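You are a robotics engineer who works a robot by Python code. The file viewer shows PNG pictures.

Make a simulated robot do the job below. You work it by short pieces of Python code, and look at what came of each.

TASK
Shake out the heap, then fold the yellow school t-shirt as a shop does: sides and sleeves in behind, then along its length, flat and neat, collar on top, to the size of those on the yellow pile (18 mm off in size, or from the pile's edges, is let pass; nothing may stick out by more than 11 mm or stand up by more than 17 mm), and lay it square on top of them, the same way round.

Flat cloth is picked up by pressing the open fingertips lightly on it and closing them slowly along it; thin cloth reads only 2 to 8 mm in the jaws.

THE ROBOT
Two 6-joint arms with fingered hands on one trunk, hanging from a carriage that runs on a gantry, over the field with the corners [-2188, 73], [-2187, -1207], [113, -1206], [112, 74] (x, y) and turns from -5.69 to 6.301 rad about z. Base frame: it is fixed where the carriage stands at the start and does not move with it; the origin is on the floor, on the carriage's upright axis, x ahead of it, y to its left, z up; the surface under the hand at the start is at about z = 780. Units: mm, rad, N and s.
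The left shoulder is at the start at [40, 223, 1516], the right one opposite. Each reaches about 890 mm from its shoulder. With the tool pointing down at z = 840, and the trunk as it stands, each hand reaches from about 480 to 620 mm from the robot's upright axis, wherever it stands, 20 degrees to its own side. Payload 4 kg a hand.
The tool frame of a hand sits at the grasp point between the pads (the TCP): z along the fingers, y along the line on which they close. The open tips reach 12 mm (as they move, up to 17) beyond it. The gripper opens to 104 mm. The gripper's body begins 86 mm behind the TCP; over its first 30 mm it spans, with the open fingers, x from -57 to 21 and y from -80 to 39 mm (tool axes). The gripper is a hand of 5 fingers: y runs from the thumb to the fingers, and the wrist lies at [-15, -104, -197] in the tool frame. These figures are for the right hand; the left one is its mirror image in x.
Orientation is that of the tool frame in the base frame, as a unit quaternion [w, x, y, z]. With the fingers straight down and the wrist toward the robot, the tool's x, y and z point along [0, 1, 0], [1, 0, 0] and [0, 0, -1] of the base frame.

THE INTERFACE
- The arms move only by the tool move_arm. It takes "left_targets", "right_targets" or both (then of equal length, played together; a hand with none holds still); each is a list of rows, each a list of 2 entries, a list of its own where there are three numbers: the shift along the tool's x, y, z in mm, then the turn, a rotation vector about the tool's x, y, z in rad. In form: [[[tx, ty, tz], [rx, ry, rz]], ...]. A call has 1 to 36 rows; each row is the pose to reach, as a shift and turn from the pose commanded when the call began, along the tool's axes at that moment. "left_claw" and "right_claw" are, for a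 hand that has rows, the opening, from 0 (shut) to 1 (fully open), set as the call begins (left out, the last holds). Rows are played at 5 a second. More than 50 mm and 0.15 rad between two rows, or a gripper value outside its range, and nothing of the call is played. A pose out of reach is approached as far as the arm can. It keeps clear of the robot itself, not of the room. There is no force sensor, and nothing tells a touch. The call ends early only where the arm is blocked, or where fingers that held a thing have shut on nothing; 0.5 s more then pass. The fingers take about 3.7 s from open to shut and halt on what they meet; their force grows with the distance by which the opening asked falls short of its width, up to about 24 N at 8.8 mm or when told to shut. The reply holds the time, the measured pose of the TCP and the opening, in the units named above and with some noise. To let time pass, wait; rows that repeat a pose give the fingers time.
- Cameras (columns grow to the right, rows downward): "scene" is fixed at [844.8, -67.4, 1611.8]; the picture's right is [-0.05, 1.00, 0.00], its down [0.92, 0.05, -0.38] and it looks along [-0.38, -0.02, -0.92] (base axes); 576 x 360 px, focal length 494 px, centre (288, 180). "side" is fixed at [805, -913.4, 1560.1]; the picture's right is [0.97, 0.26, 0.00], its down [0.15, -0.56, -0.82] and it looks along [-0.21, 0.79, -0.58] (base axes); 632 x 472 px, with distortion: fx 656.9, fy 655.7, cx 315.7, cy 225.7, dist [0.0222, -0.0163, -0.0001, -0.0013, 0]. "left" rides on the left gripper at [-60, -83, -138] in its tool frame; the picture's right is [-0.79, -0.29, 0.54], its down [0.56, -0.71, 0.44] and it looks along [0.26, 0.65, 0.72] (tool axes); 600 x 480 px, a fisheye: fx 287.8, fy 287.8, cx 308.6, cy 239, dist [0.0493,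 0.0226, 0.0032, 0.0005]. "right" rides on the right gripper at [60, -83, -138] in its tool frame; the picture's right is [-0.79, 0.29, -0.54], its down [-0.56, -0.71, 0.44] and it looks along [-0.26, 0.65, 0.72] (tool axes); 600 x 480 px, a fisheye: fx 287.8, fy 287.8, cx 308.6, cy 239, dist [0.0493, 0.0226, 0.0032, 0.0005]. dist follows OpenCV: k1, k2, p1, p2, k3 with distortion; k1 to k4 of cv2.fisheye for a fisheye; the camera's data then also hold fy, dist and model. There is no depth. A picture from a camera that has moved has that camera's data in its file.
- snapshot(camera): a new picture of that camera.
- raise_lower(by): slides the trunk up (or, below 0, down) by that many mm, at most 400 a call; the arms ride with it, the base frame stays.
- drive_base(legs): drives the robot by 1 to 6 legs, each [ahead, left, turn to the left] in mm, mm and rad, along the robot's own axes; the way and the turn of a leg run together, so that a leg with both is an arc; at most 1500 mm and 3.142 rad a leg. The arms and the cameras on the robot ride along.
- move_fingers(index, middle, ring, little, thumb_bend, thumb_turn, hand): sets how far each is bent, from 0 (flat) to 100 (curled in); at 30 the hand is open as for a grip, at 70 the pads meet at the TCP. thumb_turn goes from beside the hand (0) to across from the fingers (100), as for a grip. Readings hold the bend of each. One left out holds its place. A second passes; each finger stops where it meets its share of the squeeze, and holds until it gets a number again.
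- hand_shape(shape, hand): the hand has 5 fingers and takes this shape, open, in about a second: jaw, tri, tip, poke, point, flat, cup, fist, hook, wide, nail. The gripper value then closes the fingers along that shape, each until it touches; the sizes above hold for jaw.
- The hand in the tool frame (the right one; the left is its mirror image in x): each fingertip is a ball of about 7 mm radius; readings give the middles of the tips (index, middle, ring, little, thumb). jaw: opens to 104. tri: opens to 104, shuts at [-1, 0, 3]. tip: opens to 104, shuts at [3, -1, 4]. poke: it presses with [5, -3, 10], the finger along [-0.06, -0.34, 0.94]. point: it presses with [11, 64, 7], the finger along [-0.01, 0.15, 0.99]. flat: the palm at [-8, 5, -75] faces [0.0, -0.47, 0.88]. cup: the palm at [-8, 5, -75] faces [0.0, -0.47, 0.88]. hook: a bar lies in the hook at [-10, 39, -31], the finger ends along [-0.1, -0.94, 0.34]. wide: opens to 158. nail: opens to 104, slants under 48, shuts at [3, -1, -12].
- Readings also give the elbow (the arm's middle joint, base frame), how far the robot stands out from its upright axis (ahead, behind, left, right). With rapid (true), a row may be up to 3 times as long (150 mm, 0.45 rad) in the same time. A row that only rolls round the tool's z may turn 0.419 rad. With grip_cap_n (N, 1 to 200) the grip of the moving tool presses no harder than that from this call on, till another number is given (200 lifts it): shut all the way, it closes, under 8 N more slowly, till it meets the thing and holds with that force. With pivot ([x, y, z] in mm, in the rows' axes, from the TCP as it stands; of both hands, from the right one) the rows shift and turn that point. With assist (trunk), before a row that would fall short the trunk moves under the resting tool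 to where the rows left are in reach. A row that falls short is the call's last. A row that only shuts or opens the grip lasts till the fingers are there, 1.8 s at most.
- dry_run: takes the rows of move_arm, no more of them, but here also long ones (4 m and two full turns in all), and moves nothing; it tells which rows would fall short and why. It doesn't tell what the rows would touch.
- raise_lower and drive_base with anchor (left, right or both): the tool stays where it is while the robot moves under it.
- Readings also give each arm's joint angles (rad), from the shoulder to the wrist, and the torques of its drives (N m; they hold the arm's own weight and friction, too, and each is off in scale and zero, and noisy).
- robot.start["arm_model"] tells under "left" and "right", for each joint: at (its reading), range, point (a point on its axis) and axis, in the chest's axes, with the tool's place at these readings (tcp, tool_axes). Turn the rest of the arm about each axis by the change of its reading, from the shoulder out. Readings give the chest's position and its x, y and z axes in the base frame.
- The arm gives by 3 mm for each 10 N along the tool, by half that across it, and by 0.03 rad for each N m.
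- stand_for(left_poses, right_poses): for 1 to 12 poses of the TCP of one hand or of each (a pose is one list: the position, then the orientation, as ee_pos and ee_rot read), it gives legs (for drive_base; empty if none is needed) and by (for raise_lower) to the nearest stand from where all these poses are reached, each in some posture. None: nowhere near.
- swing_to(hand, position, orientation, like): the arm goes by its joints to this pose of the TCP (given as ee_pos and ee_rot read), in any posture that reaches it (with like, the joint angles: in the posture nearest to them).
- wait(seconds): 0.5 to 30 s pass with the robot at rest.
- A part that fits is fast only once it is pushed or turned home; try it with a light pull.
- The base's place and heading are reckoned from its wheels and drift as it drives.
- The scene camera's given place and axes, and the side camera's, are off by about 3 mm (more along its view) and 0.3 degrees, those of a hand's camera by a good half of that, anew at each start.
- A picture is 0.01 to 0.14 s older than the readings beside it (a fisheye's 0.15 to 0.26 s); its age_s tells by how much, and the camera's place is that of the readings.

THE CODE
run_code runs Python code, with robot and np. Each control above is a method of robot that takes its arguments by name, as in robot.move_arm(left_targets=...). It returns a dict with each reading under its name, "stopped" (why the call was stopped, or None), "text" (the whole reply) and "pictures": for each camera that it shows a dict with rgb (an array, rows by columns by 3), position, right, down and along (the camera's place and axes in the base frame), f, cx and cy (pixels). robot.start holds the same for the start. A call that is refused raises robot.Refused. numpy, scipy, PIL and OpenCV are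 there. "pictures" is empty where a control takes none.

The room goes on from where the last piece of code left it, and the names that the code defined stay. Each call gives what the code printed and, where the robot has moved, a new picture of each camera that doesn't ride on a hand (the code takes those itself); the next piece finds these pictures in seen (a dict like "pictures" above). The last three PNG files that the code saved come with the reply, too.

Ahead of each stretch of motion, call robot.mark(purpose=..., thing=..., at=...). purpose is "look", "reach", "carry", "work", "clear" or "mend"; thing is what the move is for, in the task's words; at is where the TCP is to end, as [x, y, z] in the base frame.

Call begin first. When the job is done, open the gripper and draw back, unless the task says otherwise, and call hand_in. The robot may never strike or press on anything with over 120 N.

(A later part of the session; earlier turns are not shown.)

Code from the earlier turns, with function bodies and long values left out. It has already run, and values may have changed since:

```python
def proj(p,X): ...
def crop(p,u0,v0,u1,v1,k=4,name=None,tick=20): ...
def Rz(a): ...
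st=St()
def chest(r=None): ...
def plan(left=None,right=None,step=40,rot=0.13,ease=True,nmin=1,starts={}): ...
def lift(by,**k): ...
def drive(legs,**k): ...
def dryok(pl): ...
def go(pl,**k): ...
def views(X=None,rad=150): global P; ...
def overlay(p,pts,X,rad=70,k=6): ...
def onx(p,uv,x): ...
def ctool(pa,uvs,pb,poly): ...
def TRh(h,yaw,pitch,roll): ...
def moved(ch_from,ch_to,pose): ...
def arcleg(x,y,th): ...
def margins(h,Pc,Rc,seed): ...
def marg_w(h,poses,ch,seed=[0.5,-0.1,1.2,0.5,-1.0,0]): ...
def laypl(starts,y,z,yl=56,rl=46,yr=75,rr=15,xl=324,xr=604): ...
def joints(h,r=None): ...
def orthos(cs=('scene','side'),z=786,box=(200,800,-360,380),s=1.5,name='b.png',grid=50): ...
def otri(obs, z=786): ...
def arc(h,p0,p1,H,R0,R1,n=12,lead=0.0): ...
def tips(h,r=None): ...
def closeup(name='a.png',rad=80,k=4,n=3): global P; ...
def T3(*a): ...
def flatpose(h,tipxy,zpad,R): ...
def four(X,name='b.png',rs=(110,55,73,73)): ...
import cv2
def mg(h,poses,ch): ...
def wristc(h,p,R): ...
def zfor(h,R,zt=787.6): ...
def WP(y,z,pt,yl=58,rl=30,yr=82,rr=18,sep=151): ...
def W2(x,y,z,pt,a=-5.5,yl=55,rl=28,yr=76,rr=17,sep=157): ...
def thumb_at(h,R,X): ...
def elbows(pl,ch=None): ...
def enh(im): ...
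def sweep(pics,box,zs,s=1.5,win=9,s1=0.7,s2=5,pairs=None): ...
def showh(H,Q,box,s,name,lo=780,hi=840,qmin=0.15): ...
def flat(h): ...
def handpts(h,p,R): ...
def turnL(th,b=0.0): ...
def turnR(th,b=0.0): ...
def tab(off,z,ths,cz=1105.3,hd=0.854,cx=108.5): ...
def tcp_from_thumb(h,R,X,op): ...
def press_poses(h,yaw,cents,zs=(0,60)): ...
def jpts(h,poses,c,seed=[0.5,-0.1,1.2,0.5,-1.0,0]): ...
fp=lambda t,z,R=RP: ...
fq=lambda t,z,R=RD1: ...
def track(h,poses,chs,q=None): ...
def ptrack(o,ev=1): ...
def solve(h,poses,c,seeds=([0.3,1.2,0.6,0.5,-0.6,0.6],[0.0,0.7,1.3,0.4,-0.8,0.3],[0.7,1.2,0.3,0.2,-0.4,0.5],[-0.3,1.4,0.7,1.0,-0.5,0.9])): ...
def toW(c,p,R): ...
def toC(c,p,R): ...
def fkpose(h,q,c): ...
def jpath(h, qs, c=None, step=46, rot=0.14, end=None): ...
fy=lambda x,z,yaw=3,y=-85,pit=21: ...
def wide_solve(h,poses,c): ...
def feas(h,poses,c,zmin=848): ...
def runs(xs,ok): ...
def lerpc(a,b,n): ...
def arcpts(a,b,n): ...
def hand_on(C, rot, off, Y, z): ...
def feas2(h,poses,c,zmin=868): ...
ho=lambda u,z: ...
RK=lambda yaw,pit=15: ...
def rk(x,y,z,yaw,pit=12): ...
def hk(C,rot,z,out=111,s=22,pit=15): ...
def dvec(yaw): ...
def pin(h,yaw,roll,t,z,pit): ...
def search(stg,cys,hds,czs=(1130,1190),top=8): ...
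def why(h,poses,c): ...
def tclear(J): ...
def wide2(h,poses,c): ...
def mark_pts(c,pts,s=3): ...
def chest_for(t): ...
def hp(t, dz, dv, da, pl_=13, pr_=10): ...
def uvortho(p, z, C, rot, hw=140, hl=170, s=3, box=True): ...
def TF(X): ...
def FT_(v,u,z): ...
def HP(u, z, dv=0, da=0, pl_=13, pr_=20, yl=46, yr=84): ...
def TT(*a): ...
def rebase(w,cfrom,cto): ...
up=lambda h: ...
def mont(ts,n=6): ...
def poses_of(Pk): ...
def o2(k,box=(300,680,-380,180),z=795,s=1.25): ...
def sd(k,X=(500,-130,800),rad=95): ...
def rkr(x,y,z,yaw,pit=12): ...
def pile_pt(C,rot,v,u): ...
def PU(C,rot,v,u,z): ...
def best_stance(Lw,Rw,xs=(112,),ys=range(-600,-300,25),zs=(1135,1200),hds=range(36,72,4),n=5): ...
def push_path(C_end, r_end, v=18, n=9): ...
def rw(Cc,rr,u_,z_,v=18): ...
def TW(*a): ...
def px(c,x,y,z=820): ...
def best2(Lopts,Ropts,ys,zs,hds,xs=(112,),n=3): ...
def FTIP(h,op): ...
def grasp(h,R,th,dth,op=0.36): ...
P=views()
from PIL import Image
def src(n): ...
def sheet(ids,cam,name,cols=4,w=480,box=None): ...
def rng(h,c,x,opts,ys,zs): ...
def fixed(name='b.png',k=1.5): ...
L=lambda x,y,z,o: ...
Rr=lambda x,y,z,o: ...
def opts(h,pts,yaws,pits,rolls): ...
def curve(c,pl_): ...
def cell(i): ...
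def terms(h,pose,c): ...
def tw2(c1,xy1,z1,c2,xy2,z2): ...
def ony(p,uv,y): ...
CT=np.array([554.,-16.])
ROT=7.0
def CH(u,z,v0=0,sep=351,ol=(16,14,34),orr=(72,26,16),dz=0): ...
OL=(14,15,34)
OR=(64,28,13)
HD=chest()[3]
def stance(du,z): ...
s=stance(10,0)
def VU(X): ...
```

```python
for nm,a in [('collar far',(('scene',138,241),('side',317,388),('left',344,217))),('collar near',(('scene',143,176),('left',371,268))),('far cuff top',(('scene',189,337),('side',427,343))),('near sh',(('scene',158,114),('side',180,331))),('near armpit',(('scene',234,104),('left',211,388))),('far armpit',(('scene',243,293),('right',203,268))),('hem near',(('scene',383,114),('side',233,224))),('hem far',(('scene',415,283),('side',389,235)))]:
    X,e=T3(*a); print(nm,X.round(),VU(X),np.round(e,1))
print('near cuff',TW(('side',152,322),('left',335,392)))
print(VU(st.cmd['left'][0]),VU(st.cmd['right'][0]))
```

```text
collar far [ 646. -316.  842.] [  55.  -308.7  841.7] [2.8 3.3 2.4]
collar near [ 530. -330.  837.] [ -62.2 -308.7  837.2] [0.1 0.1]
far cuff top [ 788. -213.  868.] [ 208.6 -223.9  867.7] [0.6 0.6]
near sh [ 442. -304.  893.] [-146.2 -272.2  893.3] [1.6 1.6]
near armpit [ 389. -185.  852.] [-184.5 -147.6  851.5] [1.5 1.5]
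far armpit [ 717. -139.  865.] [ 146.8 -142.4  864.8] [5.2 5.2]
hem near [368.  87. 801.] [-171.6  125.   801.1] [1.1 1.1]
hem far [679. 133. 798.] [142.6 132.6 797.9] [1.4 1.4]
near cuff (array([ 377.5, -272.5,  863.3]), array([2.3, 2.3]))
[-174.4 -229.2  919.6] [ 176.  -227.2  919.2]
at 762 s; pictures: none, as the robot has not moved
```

```python
a=CH(-255,900,3,ol=OL,orr=OR); b=CH(-271,862,3,ol=OL,orr=OR)
robot.mark(purpose='carry',thing='yellow school t-shirt, face down onto the pile to fold it',at=b[1][0].round().tolist())
go(plan(left=[a[0],b[0]],right=[a[1],b[1]],step=12))
views(); P122=P
def topview(z=826,cs=('scene','side'),hw=270,u0=-420,u1=170,s=1.7,name='b.png'):
    cc=pile_pt(CT,ROT,0,(u0+u1)/2); hl=(u1-u0)/2; ims=[]
    R=Rz(np.radians(ROT)); vs=np.arange(-hw,hw,1/s); us=np.arange(u1,u0,-1/s); Vv,Uu=np.meshgrid(vs,us)
    Z=z(Vv,Uu) if callable(z) else np.full_like(Vv,z)
    W=np.stack([CT[0]+R[0,0]*Vv+R[0,1]*Uu,CT[1]+R[1,0]*Vv+R[1,1]*Uu,Z],-1)
    for c in cs:
        p=P[c]; uv=proj(p,W).astype(np.float32); im=cv2.remap(p['rgb'],uv[...,0],uv[...,1],cv2.INTER_CUBIC); ov=im.copy()
        for v in range(-int(hw//20)*20,int(hw),20): cv2.line(ov,(int((v+hw)*s),0),(int((v+hw)*s),im.shape[0]),(255,255,255),1)
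        for u in range(int(np.ceil(u0/20))*20,int(u1),20): cv2.line(ov,(0,int((u1-u)*s)),(im.shape[1],int((u1-u)*s)),(255,255,255),1)
        im=cv2.addWeighted(ov,0.2,im,0.8,0)
        for v in range(-int(hw//40)*40,int(hw),40): cv2.putText(im,str(v),(int((v+hw)*s)+2,12),0,0.4,(255,60,60),1)
        for u in range(int(np.ceil(u0/20))*20,int(u1),20): cv2.putText(im,str(u),(2,int((u1-u)*s)-2),0,0.4,(255,60,60),1)
        cv2.rectangle(im,(int((hw-97)*s),int((u1-103)*s)),(int((hw+97)*s),int((u1+117)*s)),(255,0,255),1)
        ims.append(im)
    Image.fromarray(np.hstack(ims)).save(name)
def drape(V,U,top=828,low=788):
    d=np.hypot(np.maximum(np.abs(V)-100,0),np.maximum(np.maximum(-120-U,U-125),0)); return np.maximum(top-0.75*d,low)
topview(drape)
```

```text
left n 8 maxerr 0.0  body 0.09@7 lim 0.28 |q5| 1.55 dq 0.02 elb y<-431 z>892 wr y<-185 z>985 end [ 0.32 -0.12  1.8   0.82 -1.55 -0.25]
right n 8 maxerr 0.0  body 0.39@0 lim 0.39 |q5| 0.77 dq 0.04 elb y<-623 z>986 wr y<-414 z>980 end [ 0.79  0.05  0.97  0.67 -0.77 -0.48]
t 763.8 stopped None chest [ 109.9  -734.5  1205.7     0.87]
  left [ 415.6 -306.7  861.7] err [-0.2 -0.7 -0.3] rot err 0.002 w 0.0 q [ 0.32 -0.12  0.    1.8   0.82 -1.55 -0.25] elb [85.0, -482.0, 891.0]
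  right [ 763.9 -264.   861.7] err [-0.3 -0.8 -0.3] rot err 0.007 w 0.0 q [ 0.79  0.05  0.    0.97  0.68 -0.77 -0.48] elb [491.0, -655.0, 987.0]
at 764 s; pictures: scene, side, a.png, b.png
```

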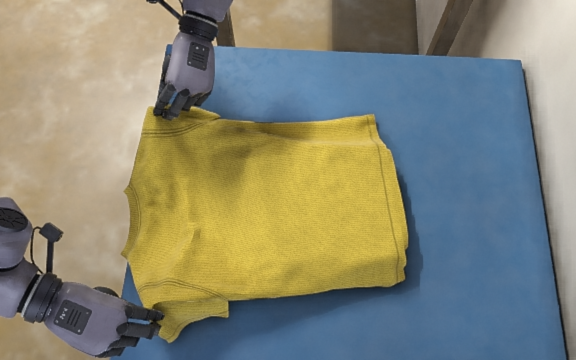

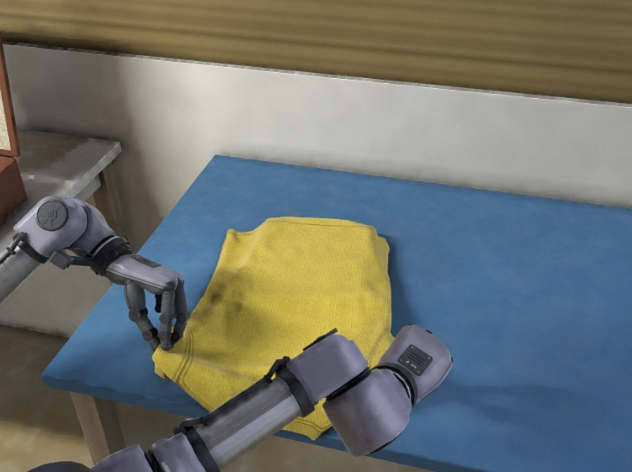

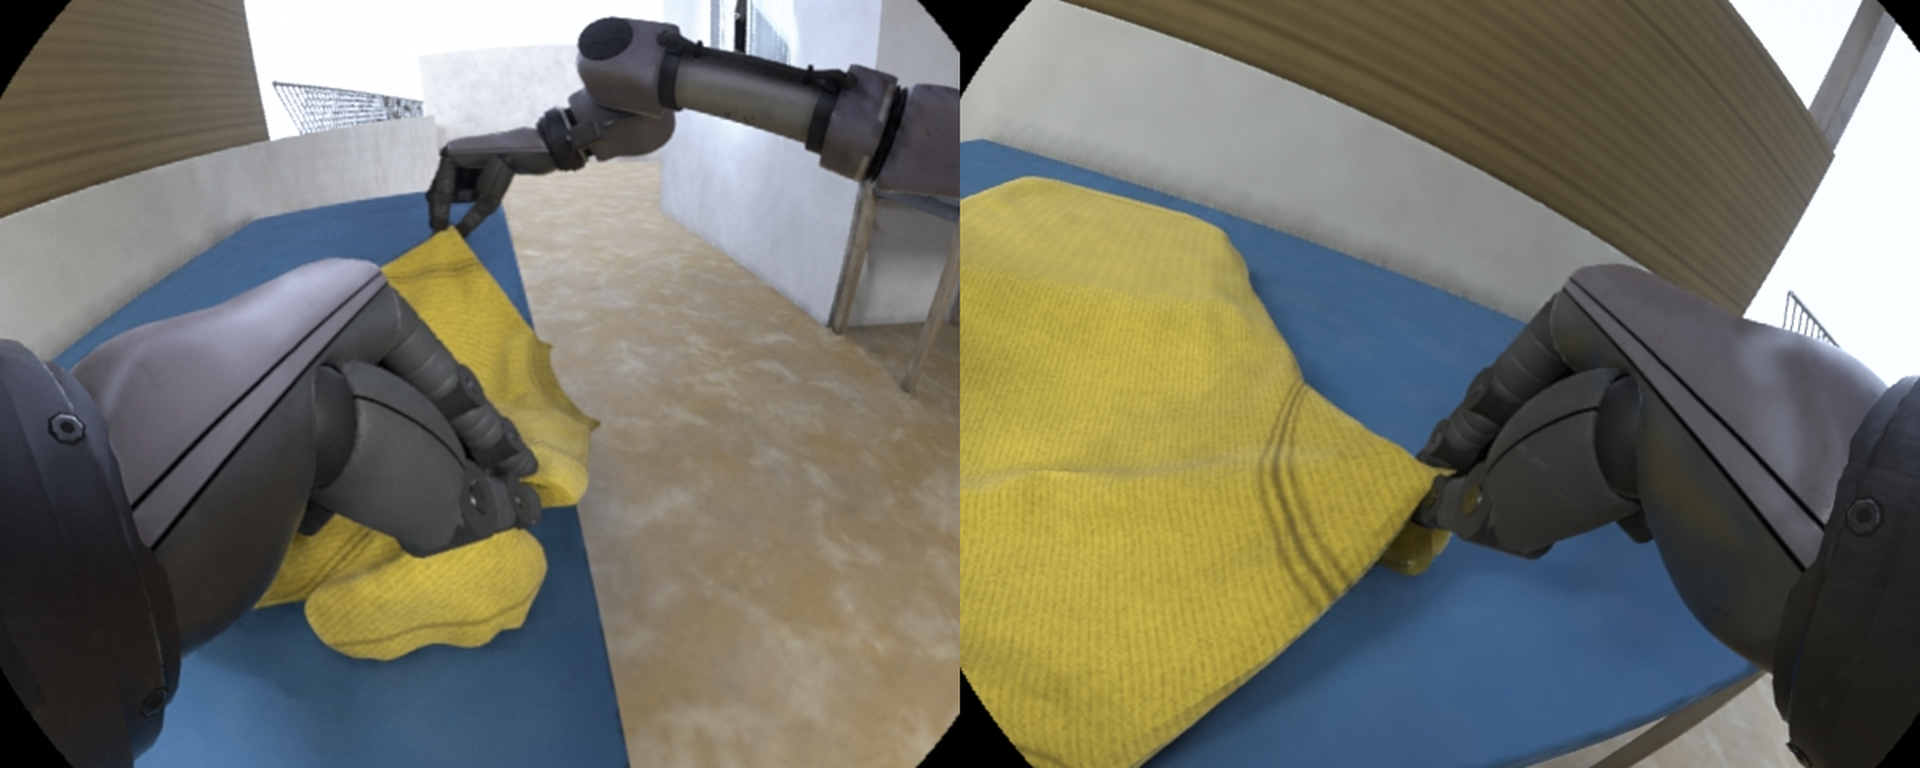

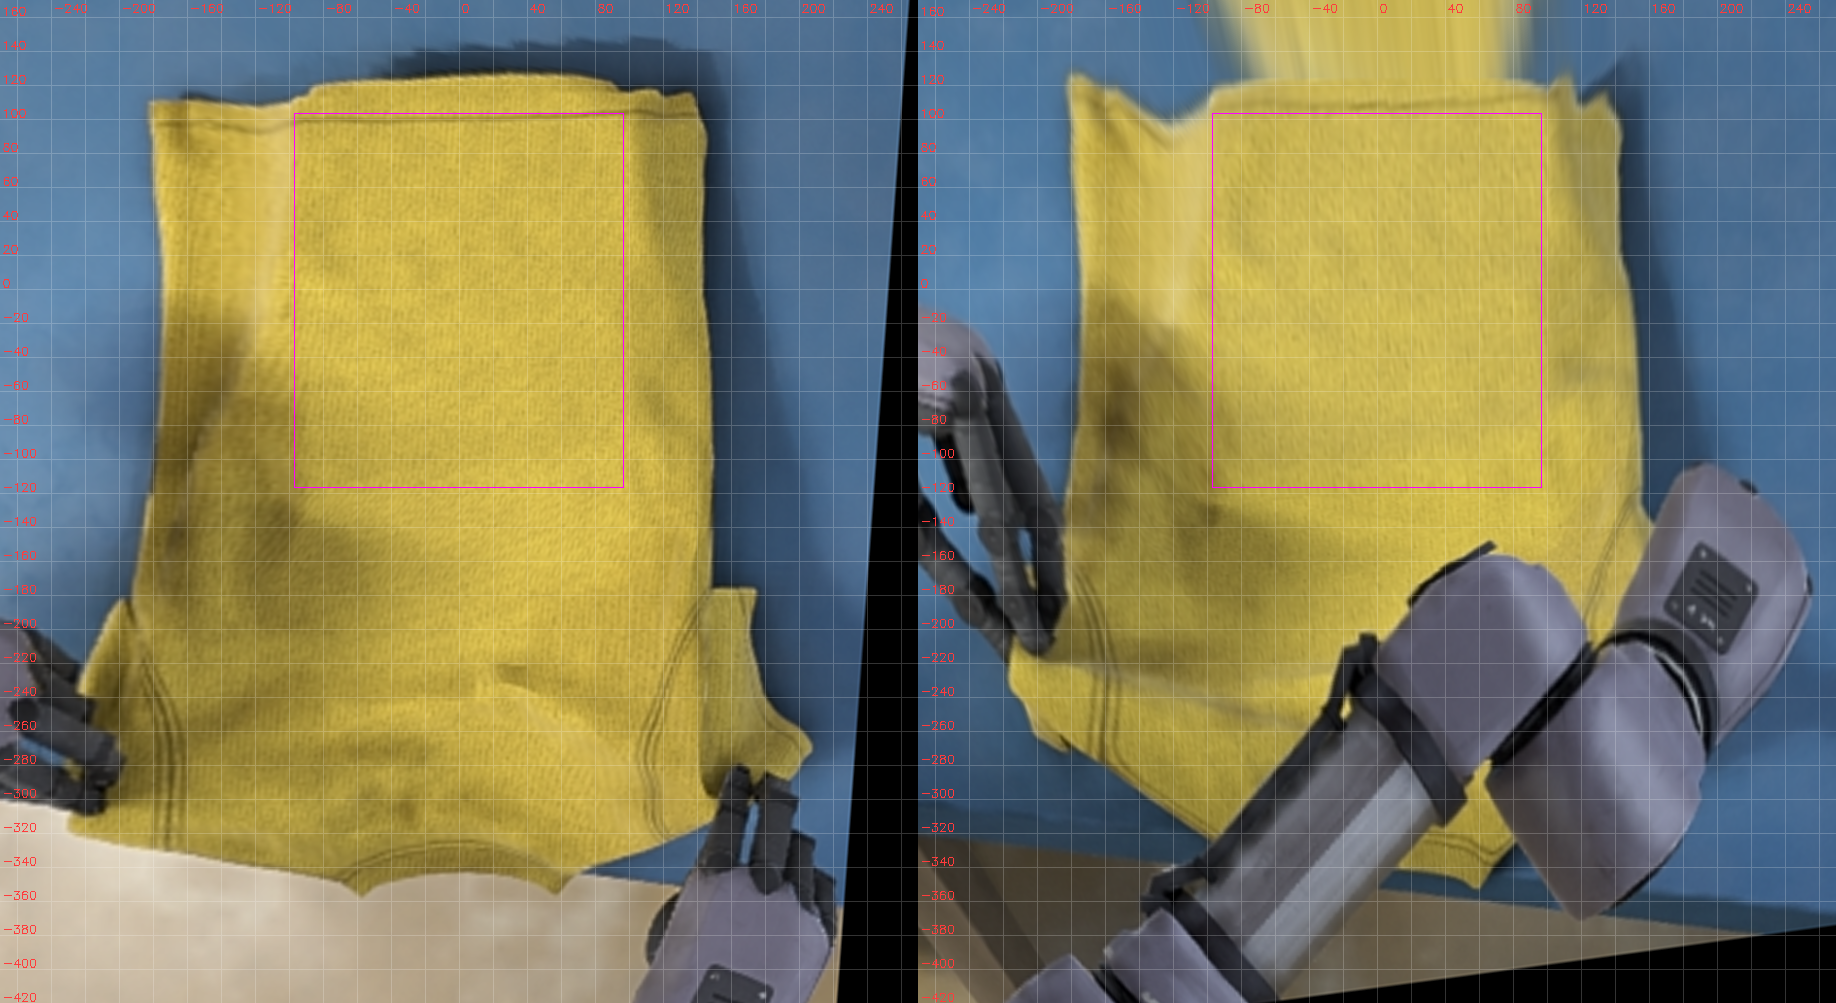

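```python
OL2=(10,14,34)
a=CH(-287,848,3,ol=OL2,orr=OR); b=CH(-292,822,3,sep=340,ol=OL2,orr=OR); d=CH(-292,806,3,sep=326,ol=OL2,orr=OR)
robot.mark(purpose='carry',thing='yellow school t-shirt, face down onto the pile to fold it',at=d[1][0].round().tolist())
go(plan(left=[a[0],b[0],d[0]],right=[a[1],b[1],d[1]],step=9))
views(); P123=P; topview(drape)
```

```text
left n 9 maxerr 0.0  body 0.05@8 lim 0.24 |q5| 1.50 dq 0.03 elb y<-483 z>891 wr y<-223 z>931 end [ 0.32 -0.16  1.63  0.81 -1.5  -0.41]
right n 9 maxerr 0.0  body 0.39@8 lim 0.45 |q5| 0.70 dq 0.02 elb y<-657 z>963 wr y<-455 z>924 end [ 0.7   0.06  0.97  0.77 -0.7  -0.58]
t 766.2 stopped None chest [ 109.8  -734.7  1205.7     0.87]
  left [ 430.7 -326.   805.8] err [-0.1 -0.7 -0.2] rot err 0.003 w 0.0 q [ 0.32 -0.16  0.    1.64  0.8  -1.5  -0.41] elb [95.0, -493.0, 892.9]
  right [ 754.2 -286.7  805.6] err [-0.1 -1.1 -0.4] rot err 0.007 w 0.0 q [ 0.7   0.07  0.    0.97  0.78 -0.7  -0.58] elb [482.0, -675.0, 964.0]
at 766 s; pictures: scene, side, a.png, b.png
```

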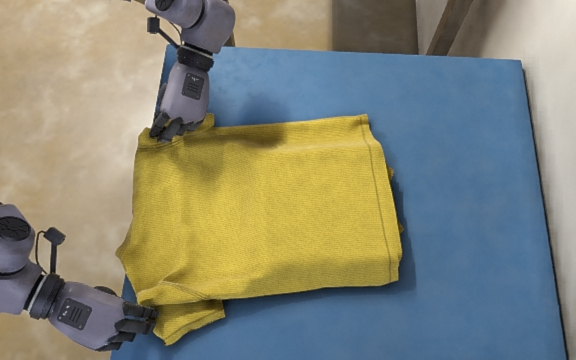

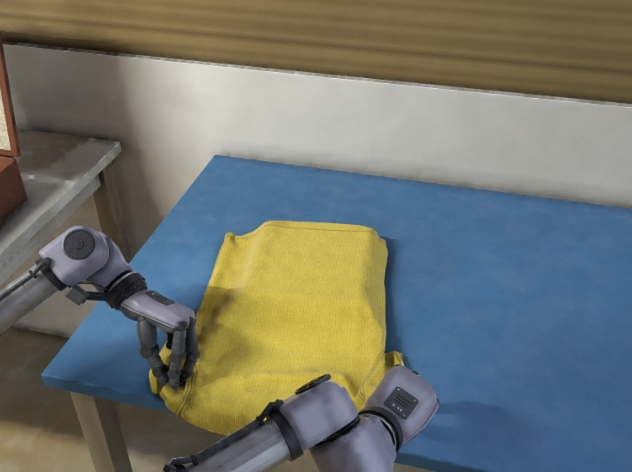

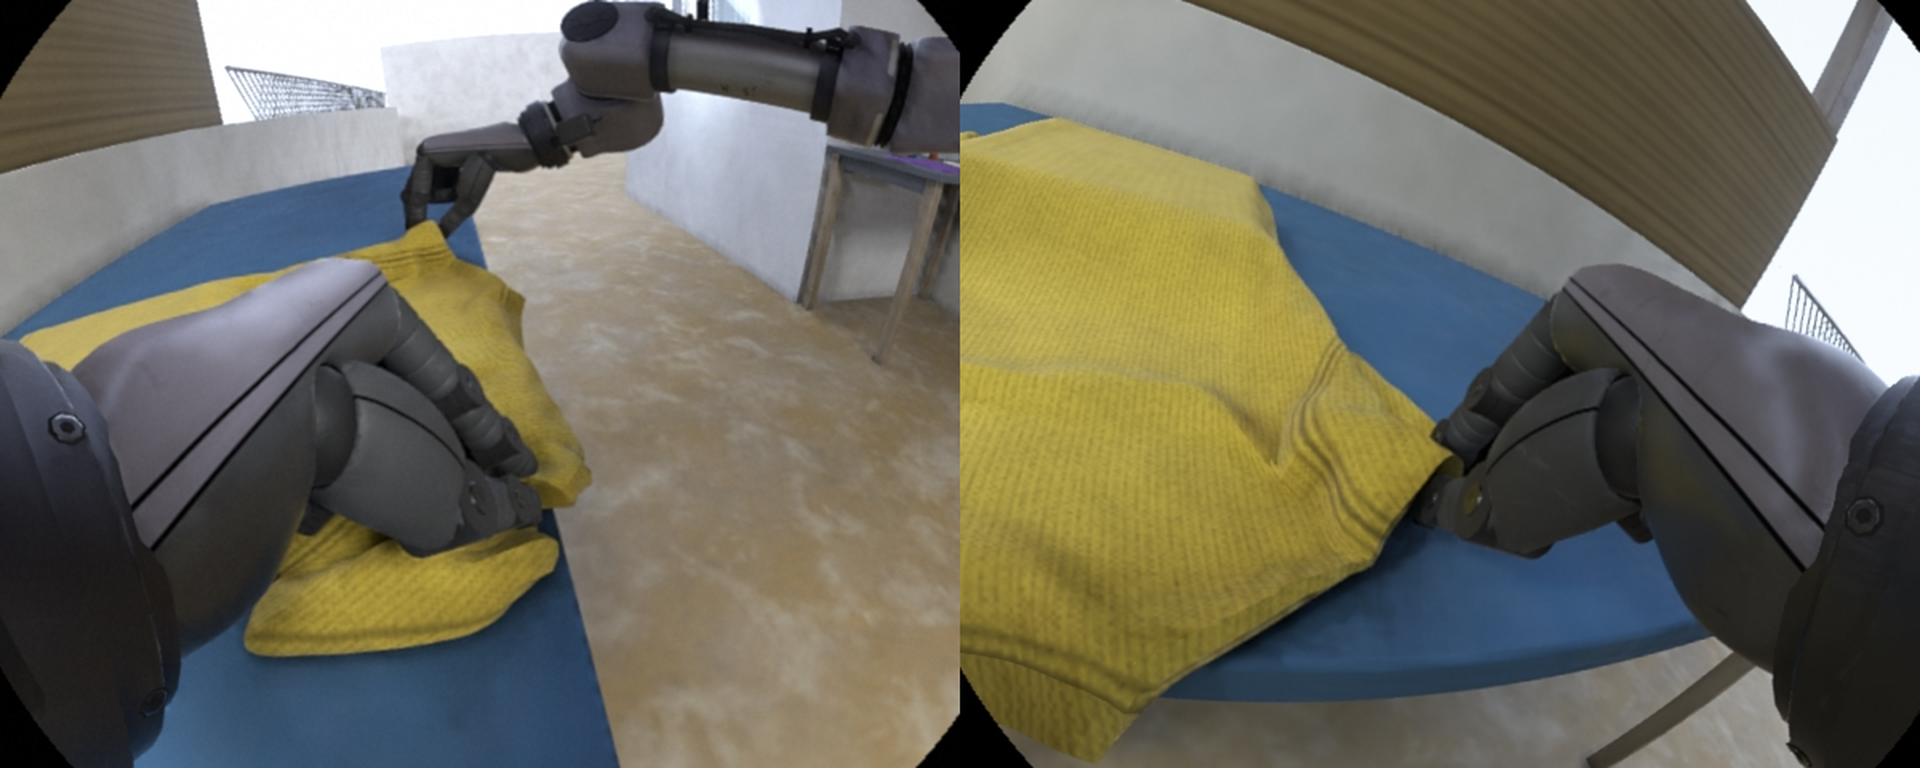

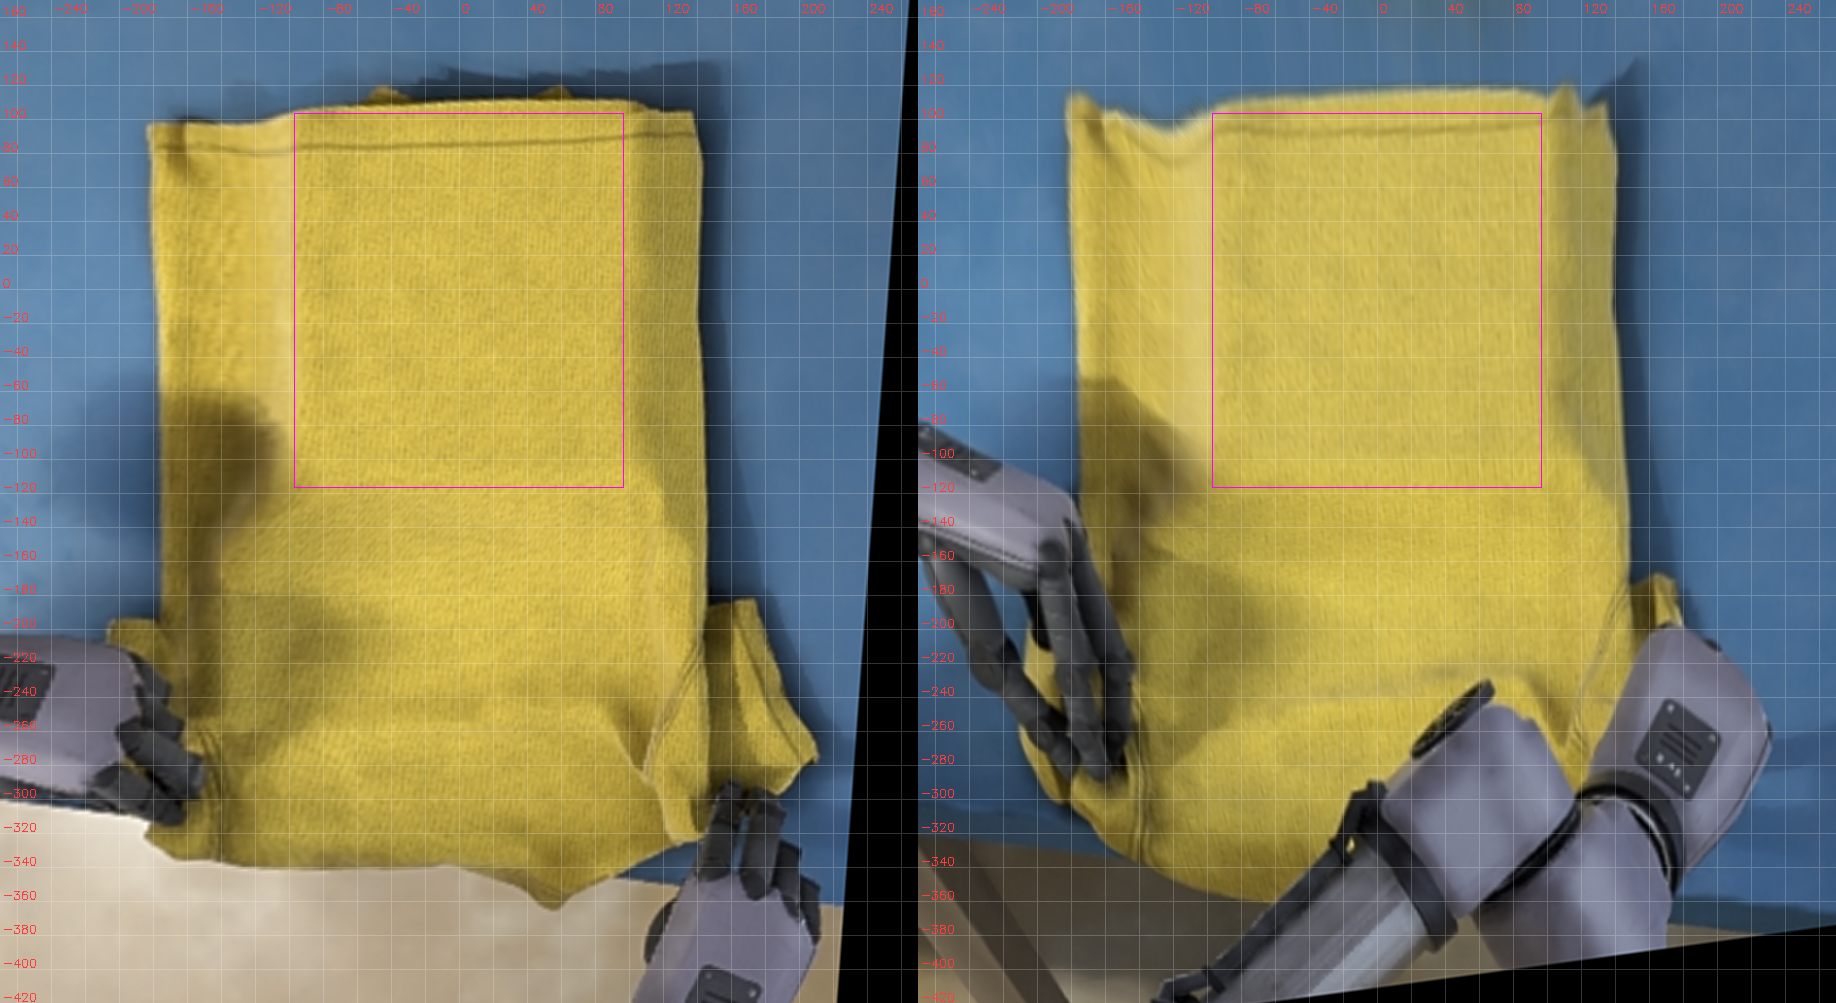

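```python
d=CH(-293,803,4,sep=354,ol=OL2,orr=OR)
go(plan(left=[d[0]],right=[d[1]],step=5))
robot.mark(purpose='clear',thing='yellow school t-shirt',at=(d[1][0]+[-5,-28,75]).round().tolist())
go(plan(left=[(d[0][0]+[0,0,4],d[0][1])],right=[(d[1][0]+[0,0,3],d[1][1])],nmin=5,ease=False),lc=0.3,rc=0.3)
go(plan(left=[(d[0][0]+[-4,0,30],d[0][1]),(d[0][0]+[-10,10,80],d[0][1])],right=[(d[1][0]+[-2,-20,14],d[1][1]),(d[1][0]+[-5,-28,75],d[1][1])],step=18))
views(); P124=P; topview(drape)
```

```text
left n 5 maxerr 0.0  body 0.05@0 lim 0.24 |q5| 1.50 dq 0.01 elb y<-493 z>888 wr y<-229 z>928 end [ 0.29 -0.14  1.67  0.82 -1.51 -0.4 ]
right n 5 maxerr 0.0  body 0.40@0 lim 0.47 |q5| 0.67 dq 0.03 elb y<-669 z>965 wr y<-473 z>921 end [ 0.76  0.08  0.86  0.84 -0.67 -0.65]
t 767.8 stopped None chest [ 109.8  -734.5  1205.7     0.87]
  left [ 418.1 -328.2  802.8] err [ 0.1 -0.3 -0.2] rot err 0.005 w 0.0 q [ 0.29 -0.14  0.    1.67  0.82 -1.51 -0.4 ] elb [83.9, -497.0, 888.0]
  right [ 769.4 -285.5  802.4] err [ 0.  -0.7 -0.6] rot err 0.007 w 0.0 q [ 0.77  0.09  0.    0.85  0.85 -0.68 -0.66] elb [497.0, -669.0, 980.0]
left n 5 maxerr 0.0  body 0.06@4 lim 0.26 |q5| 1.51 dq 0.01 elb y<-496 z>888 wr y<-231 z>929 end [ 0.29 -0.14  1.68  0.82 -1.51 -0.39]
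right n 5 maxerr 0.0  body 0.43@4 lim 0.49 |q5| 0.68 dq 0.02 elb y<-669 z>978 wr y<-473 z>921 end [ 0.76  0.08  0.87  0.83 -0.68 -0.64]
t 769.7 stopped None chest [ 109.9  -734.6  1205.7     0.87]
  left [ 418.3 -328.6  806.7] err [ 0.3 -0.7 -0.3] rot err 0.005 w 31.9 q [ 0.29 -0.15  0.    1.68  0.82 -1.52 -0.39] elb [85.0, -497.0, 888.0]
  right [ 769.6 -285.4  806. ] err [ 0.2 -0.6  0. ] rot err 0.007 w 33.1 q [ 0.76  0.09  0.    0.87  0.84 -0.69 -0.65] elb [496.0, -669.0, 979.0]
left n 7 maxerr 0.0  body 0.06@0 lim 0.26 |q5| 1.53 dq 0.04 elb y<-476 z>888 wr y<-221 z>938 end [ 0.35 -0.12  1.85  0.85 -1.66 -0.22]
right n 7 maxerr 0.0  body 0.42@3 lim 0.49 |q5| 0.70 dq 0.09 elb y<-676 z>953 wr y<-481 z>925 end [ 0.66  0.11  1.25  0.67 -0.89 -0.38]
t 771.5 stopped None chest [ 109.9  -734.6  1205.7     0.87]
  left [ 407.8 -318.4  882.7] err [-0.2 -0.5 -0.3] rot err 0.005 w 31.9 q [ 0.35 -0.12  0.    1.85  0.84 -1.66 -0.22] elb [91.0, -477.0, 895.0]
  right [ 764.6 -313.7  878.1] err [ 0.2 -0.9  0.1] rot err 0.007 w 33.1 q [ 0.66  0.12  0.    1.25  0.68 -0.9  -0.38] elb [488.0, -696.0, 954.0]
at 772 s; pictures: scene, side, a.png, b.png
```

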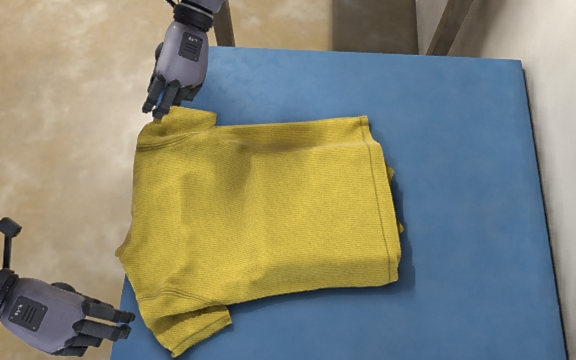

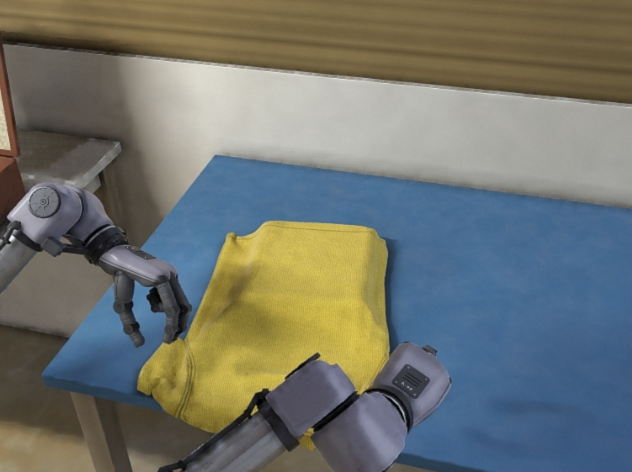

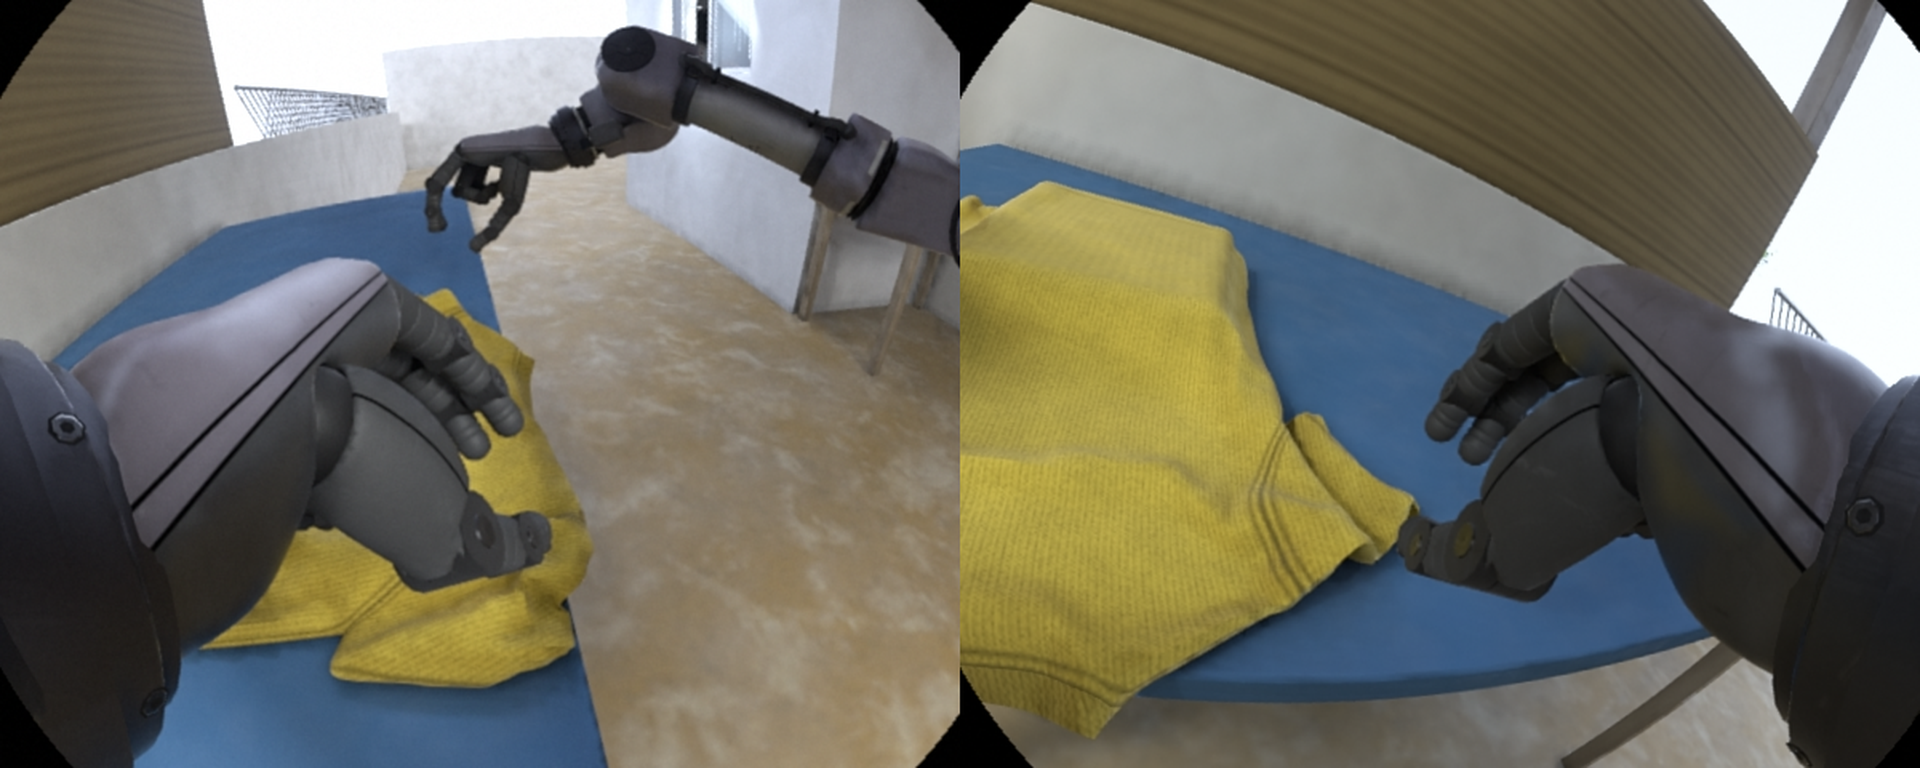

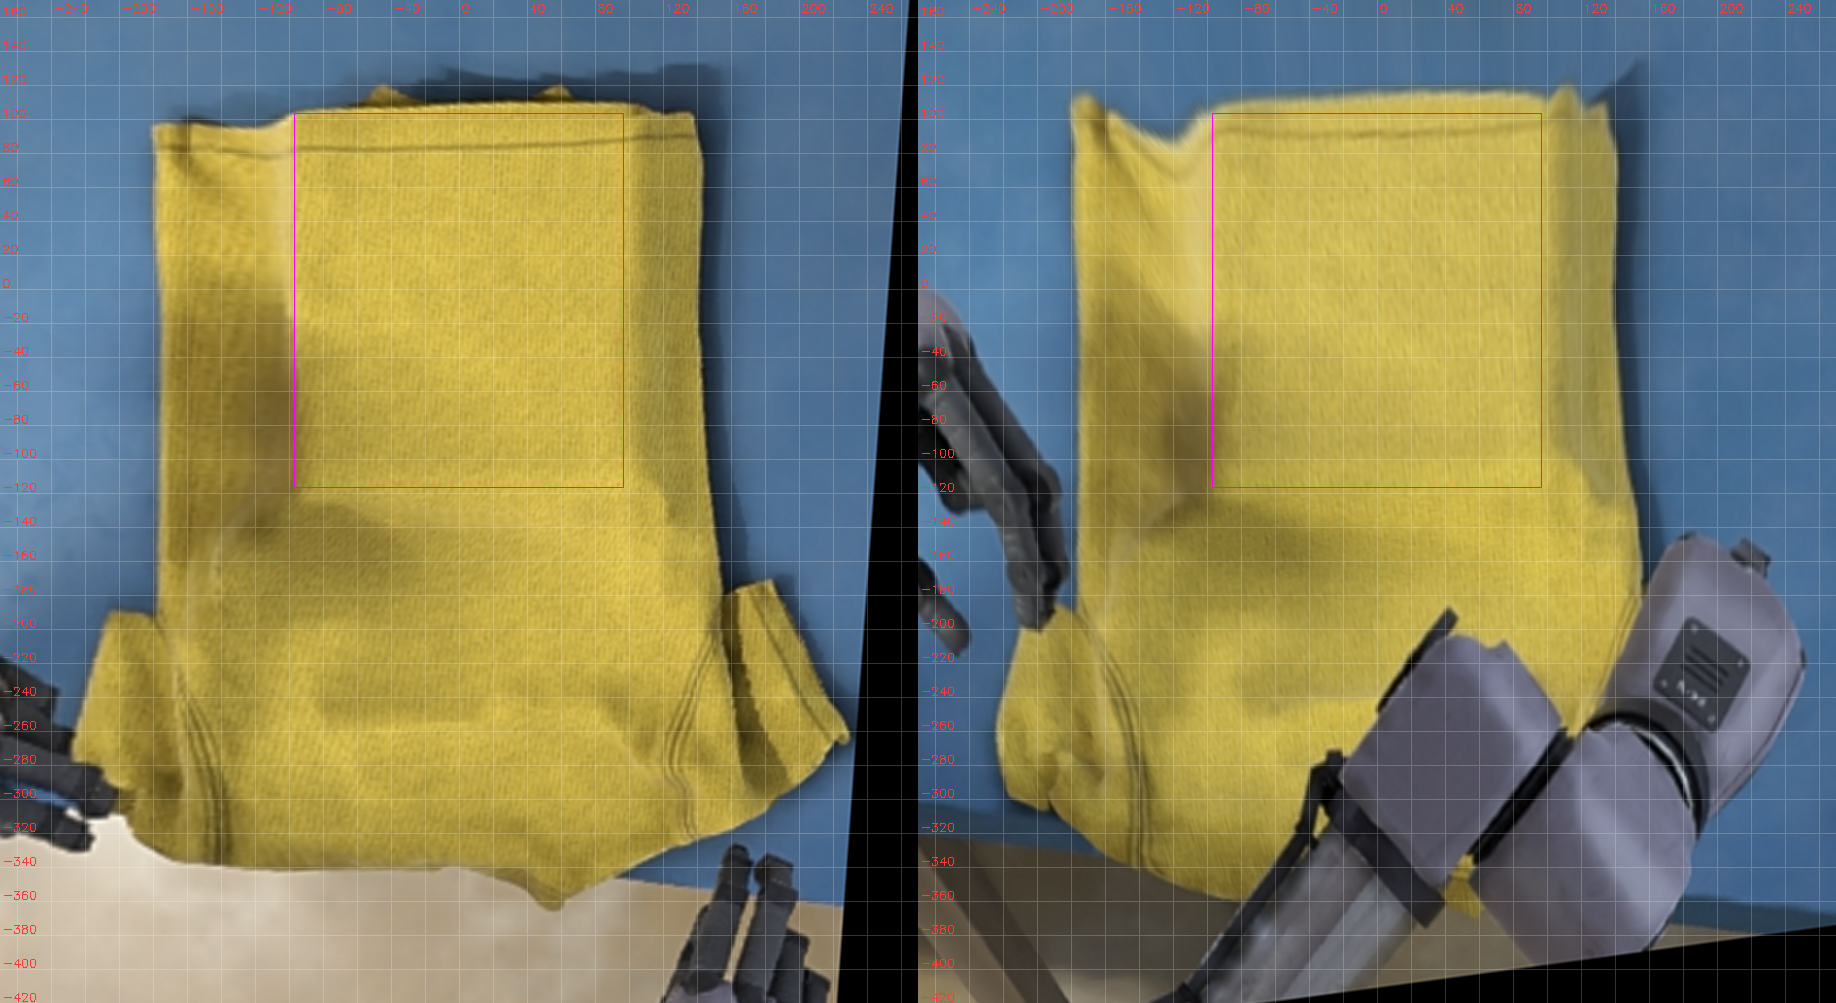

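```python
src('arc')
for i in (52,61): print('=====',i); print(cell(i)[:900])
def W(v,u,z): return PU(CT,ROT,v,u,z)
farL=[W(138,88,793),W(150,88,835),W(105,88,872),W(62,88,845)]
farR=[W(200,-222,793),W(222,-226,815),W(105,-228,870),W(-16,-230,812)]
def seq(h,pts,y0,y1,p0,p1,r):
    n=len(pts); return [(q,TRh(h,y0+(y1-y0)*max(0,i-1)/(n-2),p0+(p1-p0)*max(0,i-1)/(n-2),r)) for i,q in enumerate(pts)]
Lo={(y,p0,p1,r):seq('left',farL,y,y,p0,p1,r) for y in (-10,0,7) for p0 in (-5,0) for p1 in (25,) for r in (8,16)}
Ro={(y0,y1,p1,r):seq('right',farR,y0,y1,0,p1,r) for y0 in (20,30) for y1 in (0,12) for p1 in (20,28) for r in (8,16)}
r_=best2(Lo,Ro,(-120,-80,-40),(1160,1200,1240),(0,6,12),xs=(112,70),n=6)
nearL=[W(-168,80,793),W(-105,82,880),W(-38,84,845)]
nearR=[W(-212,-240,793),W(-100,-236,875),W(20,-232,818)]
def seq2(h,pts,y0,y1,p0,p1,r):
    n=len(pts); return [(q,TRh(h,y0+(y1-y0)*i/(n-1),p0+(p1-p0)*i/(n-1),r)) for i,q in enumerate(pts)]
Lo={(y,p0,p1,r):seq2('left',nearL,y,y,p0,p1,r) for y in (-15,-5,7) for p0 in (8,18) for p1 in (-20,-8) for r in (12,20)}
Ro={(y0,y1,p0,p1,r):seq2('right',nearR,y0,y1,p0,p1,r) for y0 in (-5,5) for y1 in (15,) for p0 in (8,18) for p1 in (-20,-8) for r in (10,18)}
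r_=best2(Lo,Ro,(-200,-160,-120),(1200,1250,1300),(0,7),xs=(0,-50,-100,-150),n=8)
```

```text
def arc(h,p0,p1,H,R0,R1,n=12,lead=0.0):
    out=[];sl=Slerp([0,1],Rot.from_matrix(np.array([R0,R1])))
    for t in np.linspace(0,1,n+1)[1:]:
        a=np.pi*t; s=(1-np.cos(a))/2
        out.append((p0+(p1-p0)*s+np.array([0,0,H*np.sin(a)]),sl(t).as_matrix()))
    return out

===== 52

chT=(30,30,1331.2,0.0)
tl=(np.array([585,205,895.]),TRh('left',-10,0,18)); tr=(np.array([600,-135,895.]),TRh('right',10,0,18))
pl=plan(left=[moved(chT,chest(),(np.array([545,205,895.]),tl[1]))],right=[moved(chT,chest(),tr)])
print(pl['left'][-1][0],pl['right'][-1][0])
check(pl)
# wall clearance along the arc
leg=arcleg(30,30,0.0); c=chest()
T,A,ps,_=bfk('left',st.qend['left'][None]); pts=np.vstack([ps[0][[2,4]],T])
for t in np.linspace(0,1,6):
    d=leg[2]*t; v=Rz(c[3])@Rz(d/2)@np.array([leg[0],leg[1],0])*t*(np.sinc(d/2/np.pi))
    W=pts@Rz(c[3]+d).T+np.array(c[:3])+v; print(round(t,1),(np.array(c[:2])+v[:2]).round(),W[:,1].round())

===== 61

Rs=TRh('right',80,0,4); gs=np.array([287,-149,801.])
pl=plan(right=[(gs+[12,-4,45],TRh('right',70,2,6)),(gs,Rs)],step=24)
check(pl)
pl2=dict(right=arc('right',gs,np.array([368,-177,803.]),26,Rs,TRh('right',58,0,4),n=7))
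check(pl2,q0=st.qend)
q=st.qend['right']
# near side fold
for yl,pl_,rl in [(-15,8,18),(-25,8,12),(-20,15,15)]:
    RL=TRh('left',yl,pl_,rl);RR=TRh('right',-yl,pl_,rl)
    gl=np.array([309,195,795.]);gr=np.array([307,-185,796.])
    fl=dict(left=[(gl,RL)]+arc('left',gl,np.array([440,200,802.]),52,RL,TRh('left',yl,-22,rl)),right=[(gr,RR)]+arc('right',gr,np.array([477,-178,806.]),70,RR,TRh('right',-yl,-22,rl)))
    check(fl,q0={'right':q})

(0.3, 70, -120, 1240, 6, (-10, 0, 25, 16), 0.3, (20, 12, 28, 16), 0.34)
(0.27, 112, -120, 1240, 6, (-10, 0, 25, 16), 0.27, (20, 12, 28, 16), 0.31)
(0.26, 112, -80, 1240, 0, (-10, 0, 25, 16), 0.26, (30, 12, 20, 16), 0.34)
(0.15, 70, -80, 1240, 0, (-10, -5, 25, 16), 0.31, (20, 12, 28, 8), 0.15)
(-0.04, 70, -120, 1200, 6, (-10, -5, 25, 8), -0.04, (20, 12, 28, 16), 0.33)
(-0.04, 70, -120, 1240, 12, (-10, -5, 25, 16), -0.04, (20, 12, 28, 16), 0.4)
at 772 s; pictures: none, as the robot has not moved
```

```python
print(chest())
Lo={(y,p0,p1,r):seq('left',farL,y,y,p0,p1,r) for y in (-15,-5,5) for p0 in (-5,0) for p1 in (25,) for r in (10,18)}
Ro={(y0,y1,p1,r):seq('right',farR,y0,y1,0,p1,r) for y0 in (22,32) for y1 in (0,12) for p1 in (26,) for r in (8,16)}
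r_=best2(Lo,Ro,(-130,-100),(1250,1290,1330),(2,7),xs=(112,70),n=6)
print()
Lo={(y,p0,p1,r):seq2('left',nearL,y,y,p0,p1,r) for y in (-20,-8) for p0 in (8,18) for p1 in (-20,-8) for r in (12,20)}
Ro={(y0,y1,p0,p1,r):seq2('right',nearR,y0,y1,p0,p1,r) for y0 in (0,12) for y1 in (20,) for p0 in (8,18) for p1 in (-20,-8) for r in (10,18)}
r_=best2(Lo,Ro,(-160,-120),(1290,1330,1370),(0,7),xs=(60,10,-40,-90),n=8)
```

```text
(109.9, -734.6, 1205.7, 0.8697842858909779)
(0.33, 112, -100, 1250, 2, (-15, 0, 25, 18), 0.38, (32, 12, 26, 16), 0.33)
(0.32, 112, -100, 1290, 2, (-15, 0, 25, 18), 0.38, (22, 12, 26, 16), 0.32)
(0.32, 112, -130, 1330, 7, (-15, 0, 25, 18), 0.36, (22, 12, 26, 16), 0.32)
(0.32, 70, -130, 1250, 7, (-15, 0, 25, 18), 0.34, (22, 12, 26, 16), 0.32)
(0.29, 112, -130, 1290, 7, (-15, 0, 25, 18), 0.35, (22, 12, 26, 16), 0.29)
(0.29, 70, -100, 1290, 7, (-15, 0, 25, 18), 0.29, (22, 12, 26, 8), 0.33)
at 772 s; pictures: none, as the robot has not moved
```

```python
for c in [(10,-130,1330,np.radians(2)),(-50,-130,1290,np.radians(2))]:
    print(c)
    for q in seq2('right',nearR,5,20,10,-15,14): print('  R',q[0].round(),terms('right',q,c))
    for q in seq2('left',nearL,-15,-15,10,-15,16): print('  L',q[0].round(),terms('left',q,c))
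```

```text
(10, -130, 1330, np.float64(0.03490658503988659))
  R [ 373. -280.  793.] m -0.33 lim 0.19 body -0.02 q [-0.45 -0.21  2.03  0.23 -0.81 -0.25] elb [ -63 -285 1013] wr [ 243 -354  960]
  R [ 484. -262.  875.] m -0.05 lim 0.19 body -0.02 q [ 0.05 -0.21  1.93  0.12 -1.42 -0.13] elb [ 101 -279  995] wr [ 403 -344 1067]
  R [ 602. -244.  818.] m 0.26 lim 0.26 body 0.13 q [ 0.55 -0.14  1.08  0.17 -1.3  -0.17] elb [ 259 -296 1055] wr [ 574 -320 1026]
  L [378.  43. 793.] m -0.15 lim 0.36 body 0.15 q [-0.34 -0.04  1.99  0.51 -0.97 -0.4 ] elb [-45  76 996] wr [265 144 957]
  L [440.  53. 880.] m 0.32 lim 0.32 body 0.11 q [-0.02 -0.08  2.04  0.32 -1.49 -0.16] elb [ 67  66 987] wr [ 365  144 1070]
  L [506.  63. 845.] m 0.33 lim 0.33 body 0.13 q [ 0.27 -0.07  1.6   0.26 -1.55 -0.13] elb [ 165   74 1008] wr [ 473  143 1051]
(-50, -130, 1290, np.float64(0.03490658503988659))
  R [ 373. -280.  793.] m -0.37 lim 0.20 body -0.01 q [-0.27 -0.2   2.03  0.17 -0.97 -0.17] elb [ -67 -284  957] wr [ 243 -354  960]
  R [ 484. -262.  875.] m 0.04 lim 0.22 body 0.01 q [ 0.24 -0.18  1.81  0.13 -1.49 -0.08] elb [ 107 -287  969] wr [ 403 -344 1067]
  R [ 602. -244.  818.] m 0.28 lim 0.28 body 0.24 q [ 0.79 -0.12  0.79  0.21 -1.25 -0.17] elb [ 260 -301 1071] wr [ 574 -320 1026]
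  L [378.  43. 793.] m -0.16 lim 0.34 body 0.13 q [-0.17 -0.06  1.97  0.45 -1.1  -0.32] elb [-46  73 946] wr [265 144 957]
  L [440.  53. 880.] m 0.32 lim 0.32 body 0.11 q [ 0.18 -0.08  1.93  0.31 -1.58 -0.12] elb [ 76  69 958] wr [ 365  144 1070]
  L [506.  63. 845.] m 0.33 lim 0.33 body 0.18 q [ 0.47 -0.07  1.43  0.26 -1.58 -0.11] elb [166  78 998] wr [ 473  143 1051]
at 772 s; pictures: none, as the robot has not moved
```

```python
S2=(112,-108,1300,np.radians(3))
hl=(W(135,86,880),TRh('left',-10,0,17)); hr=(W(203,-222,875),TRh('right',28,0,14))
print(terms('left',hl,S2)); print(terms('right',hr,S2))
robot.mark(purpose='reach',thing='far hem corner and far cuff of the yellow school t-shirt',at=hr[0].round().tolist())
lift(S2[2]-chest()[2])
c0=chest(); wl=rebase(hl,S2,c0); wr=rebase(hr,S2,c0); print(wl[0].round(),wr[0].round())
go(plan(left=[wl],right=[wr],step=35,rot=0.12),lc=0.36,rc=0.36)
drive([arcleg(S2[0],S2[1],S2[3])])
views(); P125=P; topview(drape)
```

```text
m 0.33 lim 0.33 body 0.15 q [ 0.35 -0.07  1.64  0.31 -1.39 -0.08] elb [287 101 988] wr [ 587  175 1064]
m 0.32 lim 0.32 body 0.24 q [ 0.68 -0.08  1.1   0.39 -1.26 -0.34] elb [ 402 -289 1053] wr [ 720 -316 1063]
t 773.2 stopped None chest [ 109.8  -734.7  1300.      0.87]
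  left [ 407.4 -318.6  976.1] err [0. 0. 0.] rot err 0.000 w 31.9 q [ 0.35 -0.12  0.    1.85  0.84 -1.66 -0.22] elb [91.0, -477.0, 989.0]
  right [ 764.1 -314.   971.2] err [0. 0. 0.] rot err 0.000 w 33.1 q [ 0.66  0.12  0.    1.25  0.68 -0.89 -0.39] elb [487.0, -696.0, 1048.0]
[ 355. -190.  880.] [ 644. -316.  875.]
left n 7 maxerr 0.0  body 0.10@0 lim 0.29 |q5| 1.39 dq 0.09 elb y<-464 z>986 wr y<-195 z>1064 end [ 0.35 -0.07  1.64  0.31 -1.39 -0.08]
right n 7 maxerr 0.0  body 0.24@6 lim 0.32 |q5| 0.93 dq 0.08 elb y<-647 z>1045 wr y<-434 z>1063 end [ 0.68 -0.08  1.1   0.39 -1.26 -0.34]
t 775.1 stopped None chest [ 109.8  -734.7  1300.      0.87]
  left [ 356.3 -190.   880.6] err [ 1.  -0.4  0.6] rot err 0.010 w 37.2 q [ 0.35 -0.06  0.    1.64  0.32 -1.4  -0.08] elb [77.0, -462.0, 988.0]
  right [ 643.3 -316.   876. ] err [-0.8  0.5  1. ] rot err 0.005 w 38.0 q [ 0.68 -0.08  0.    1.1   0.38 -1.26 -0.33] elb [440.0, -646.0, 1053.0]
t 779.0 stopped None chest [ 111.4   -114.    1300.       0.053]
  left [677.2  78.6 880.4] err [0. 0. 0.] rot err 0.000 w 37.2 q [ 0.35 -0.06  0.    1.64  0.32 -1.4  -0.08] elb [287.0, 96.0, 988.0]
  right [ 782.4 -217.   876.1] err [0. 0. 0.] rot err 0.000 w 38.0 q [ 0.68 -0.08  0.    1.1   0.38 -1.26 -0.33] elb [402.0, -295.0, 1054.0]
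at 779 s; pictures: scene, side, a.png, b.png
```

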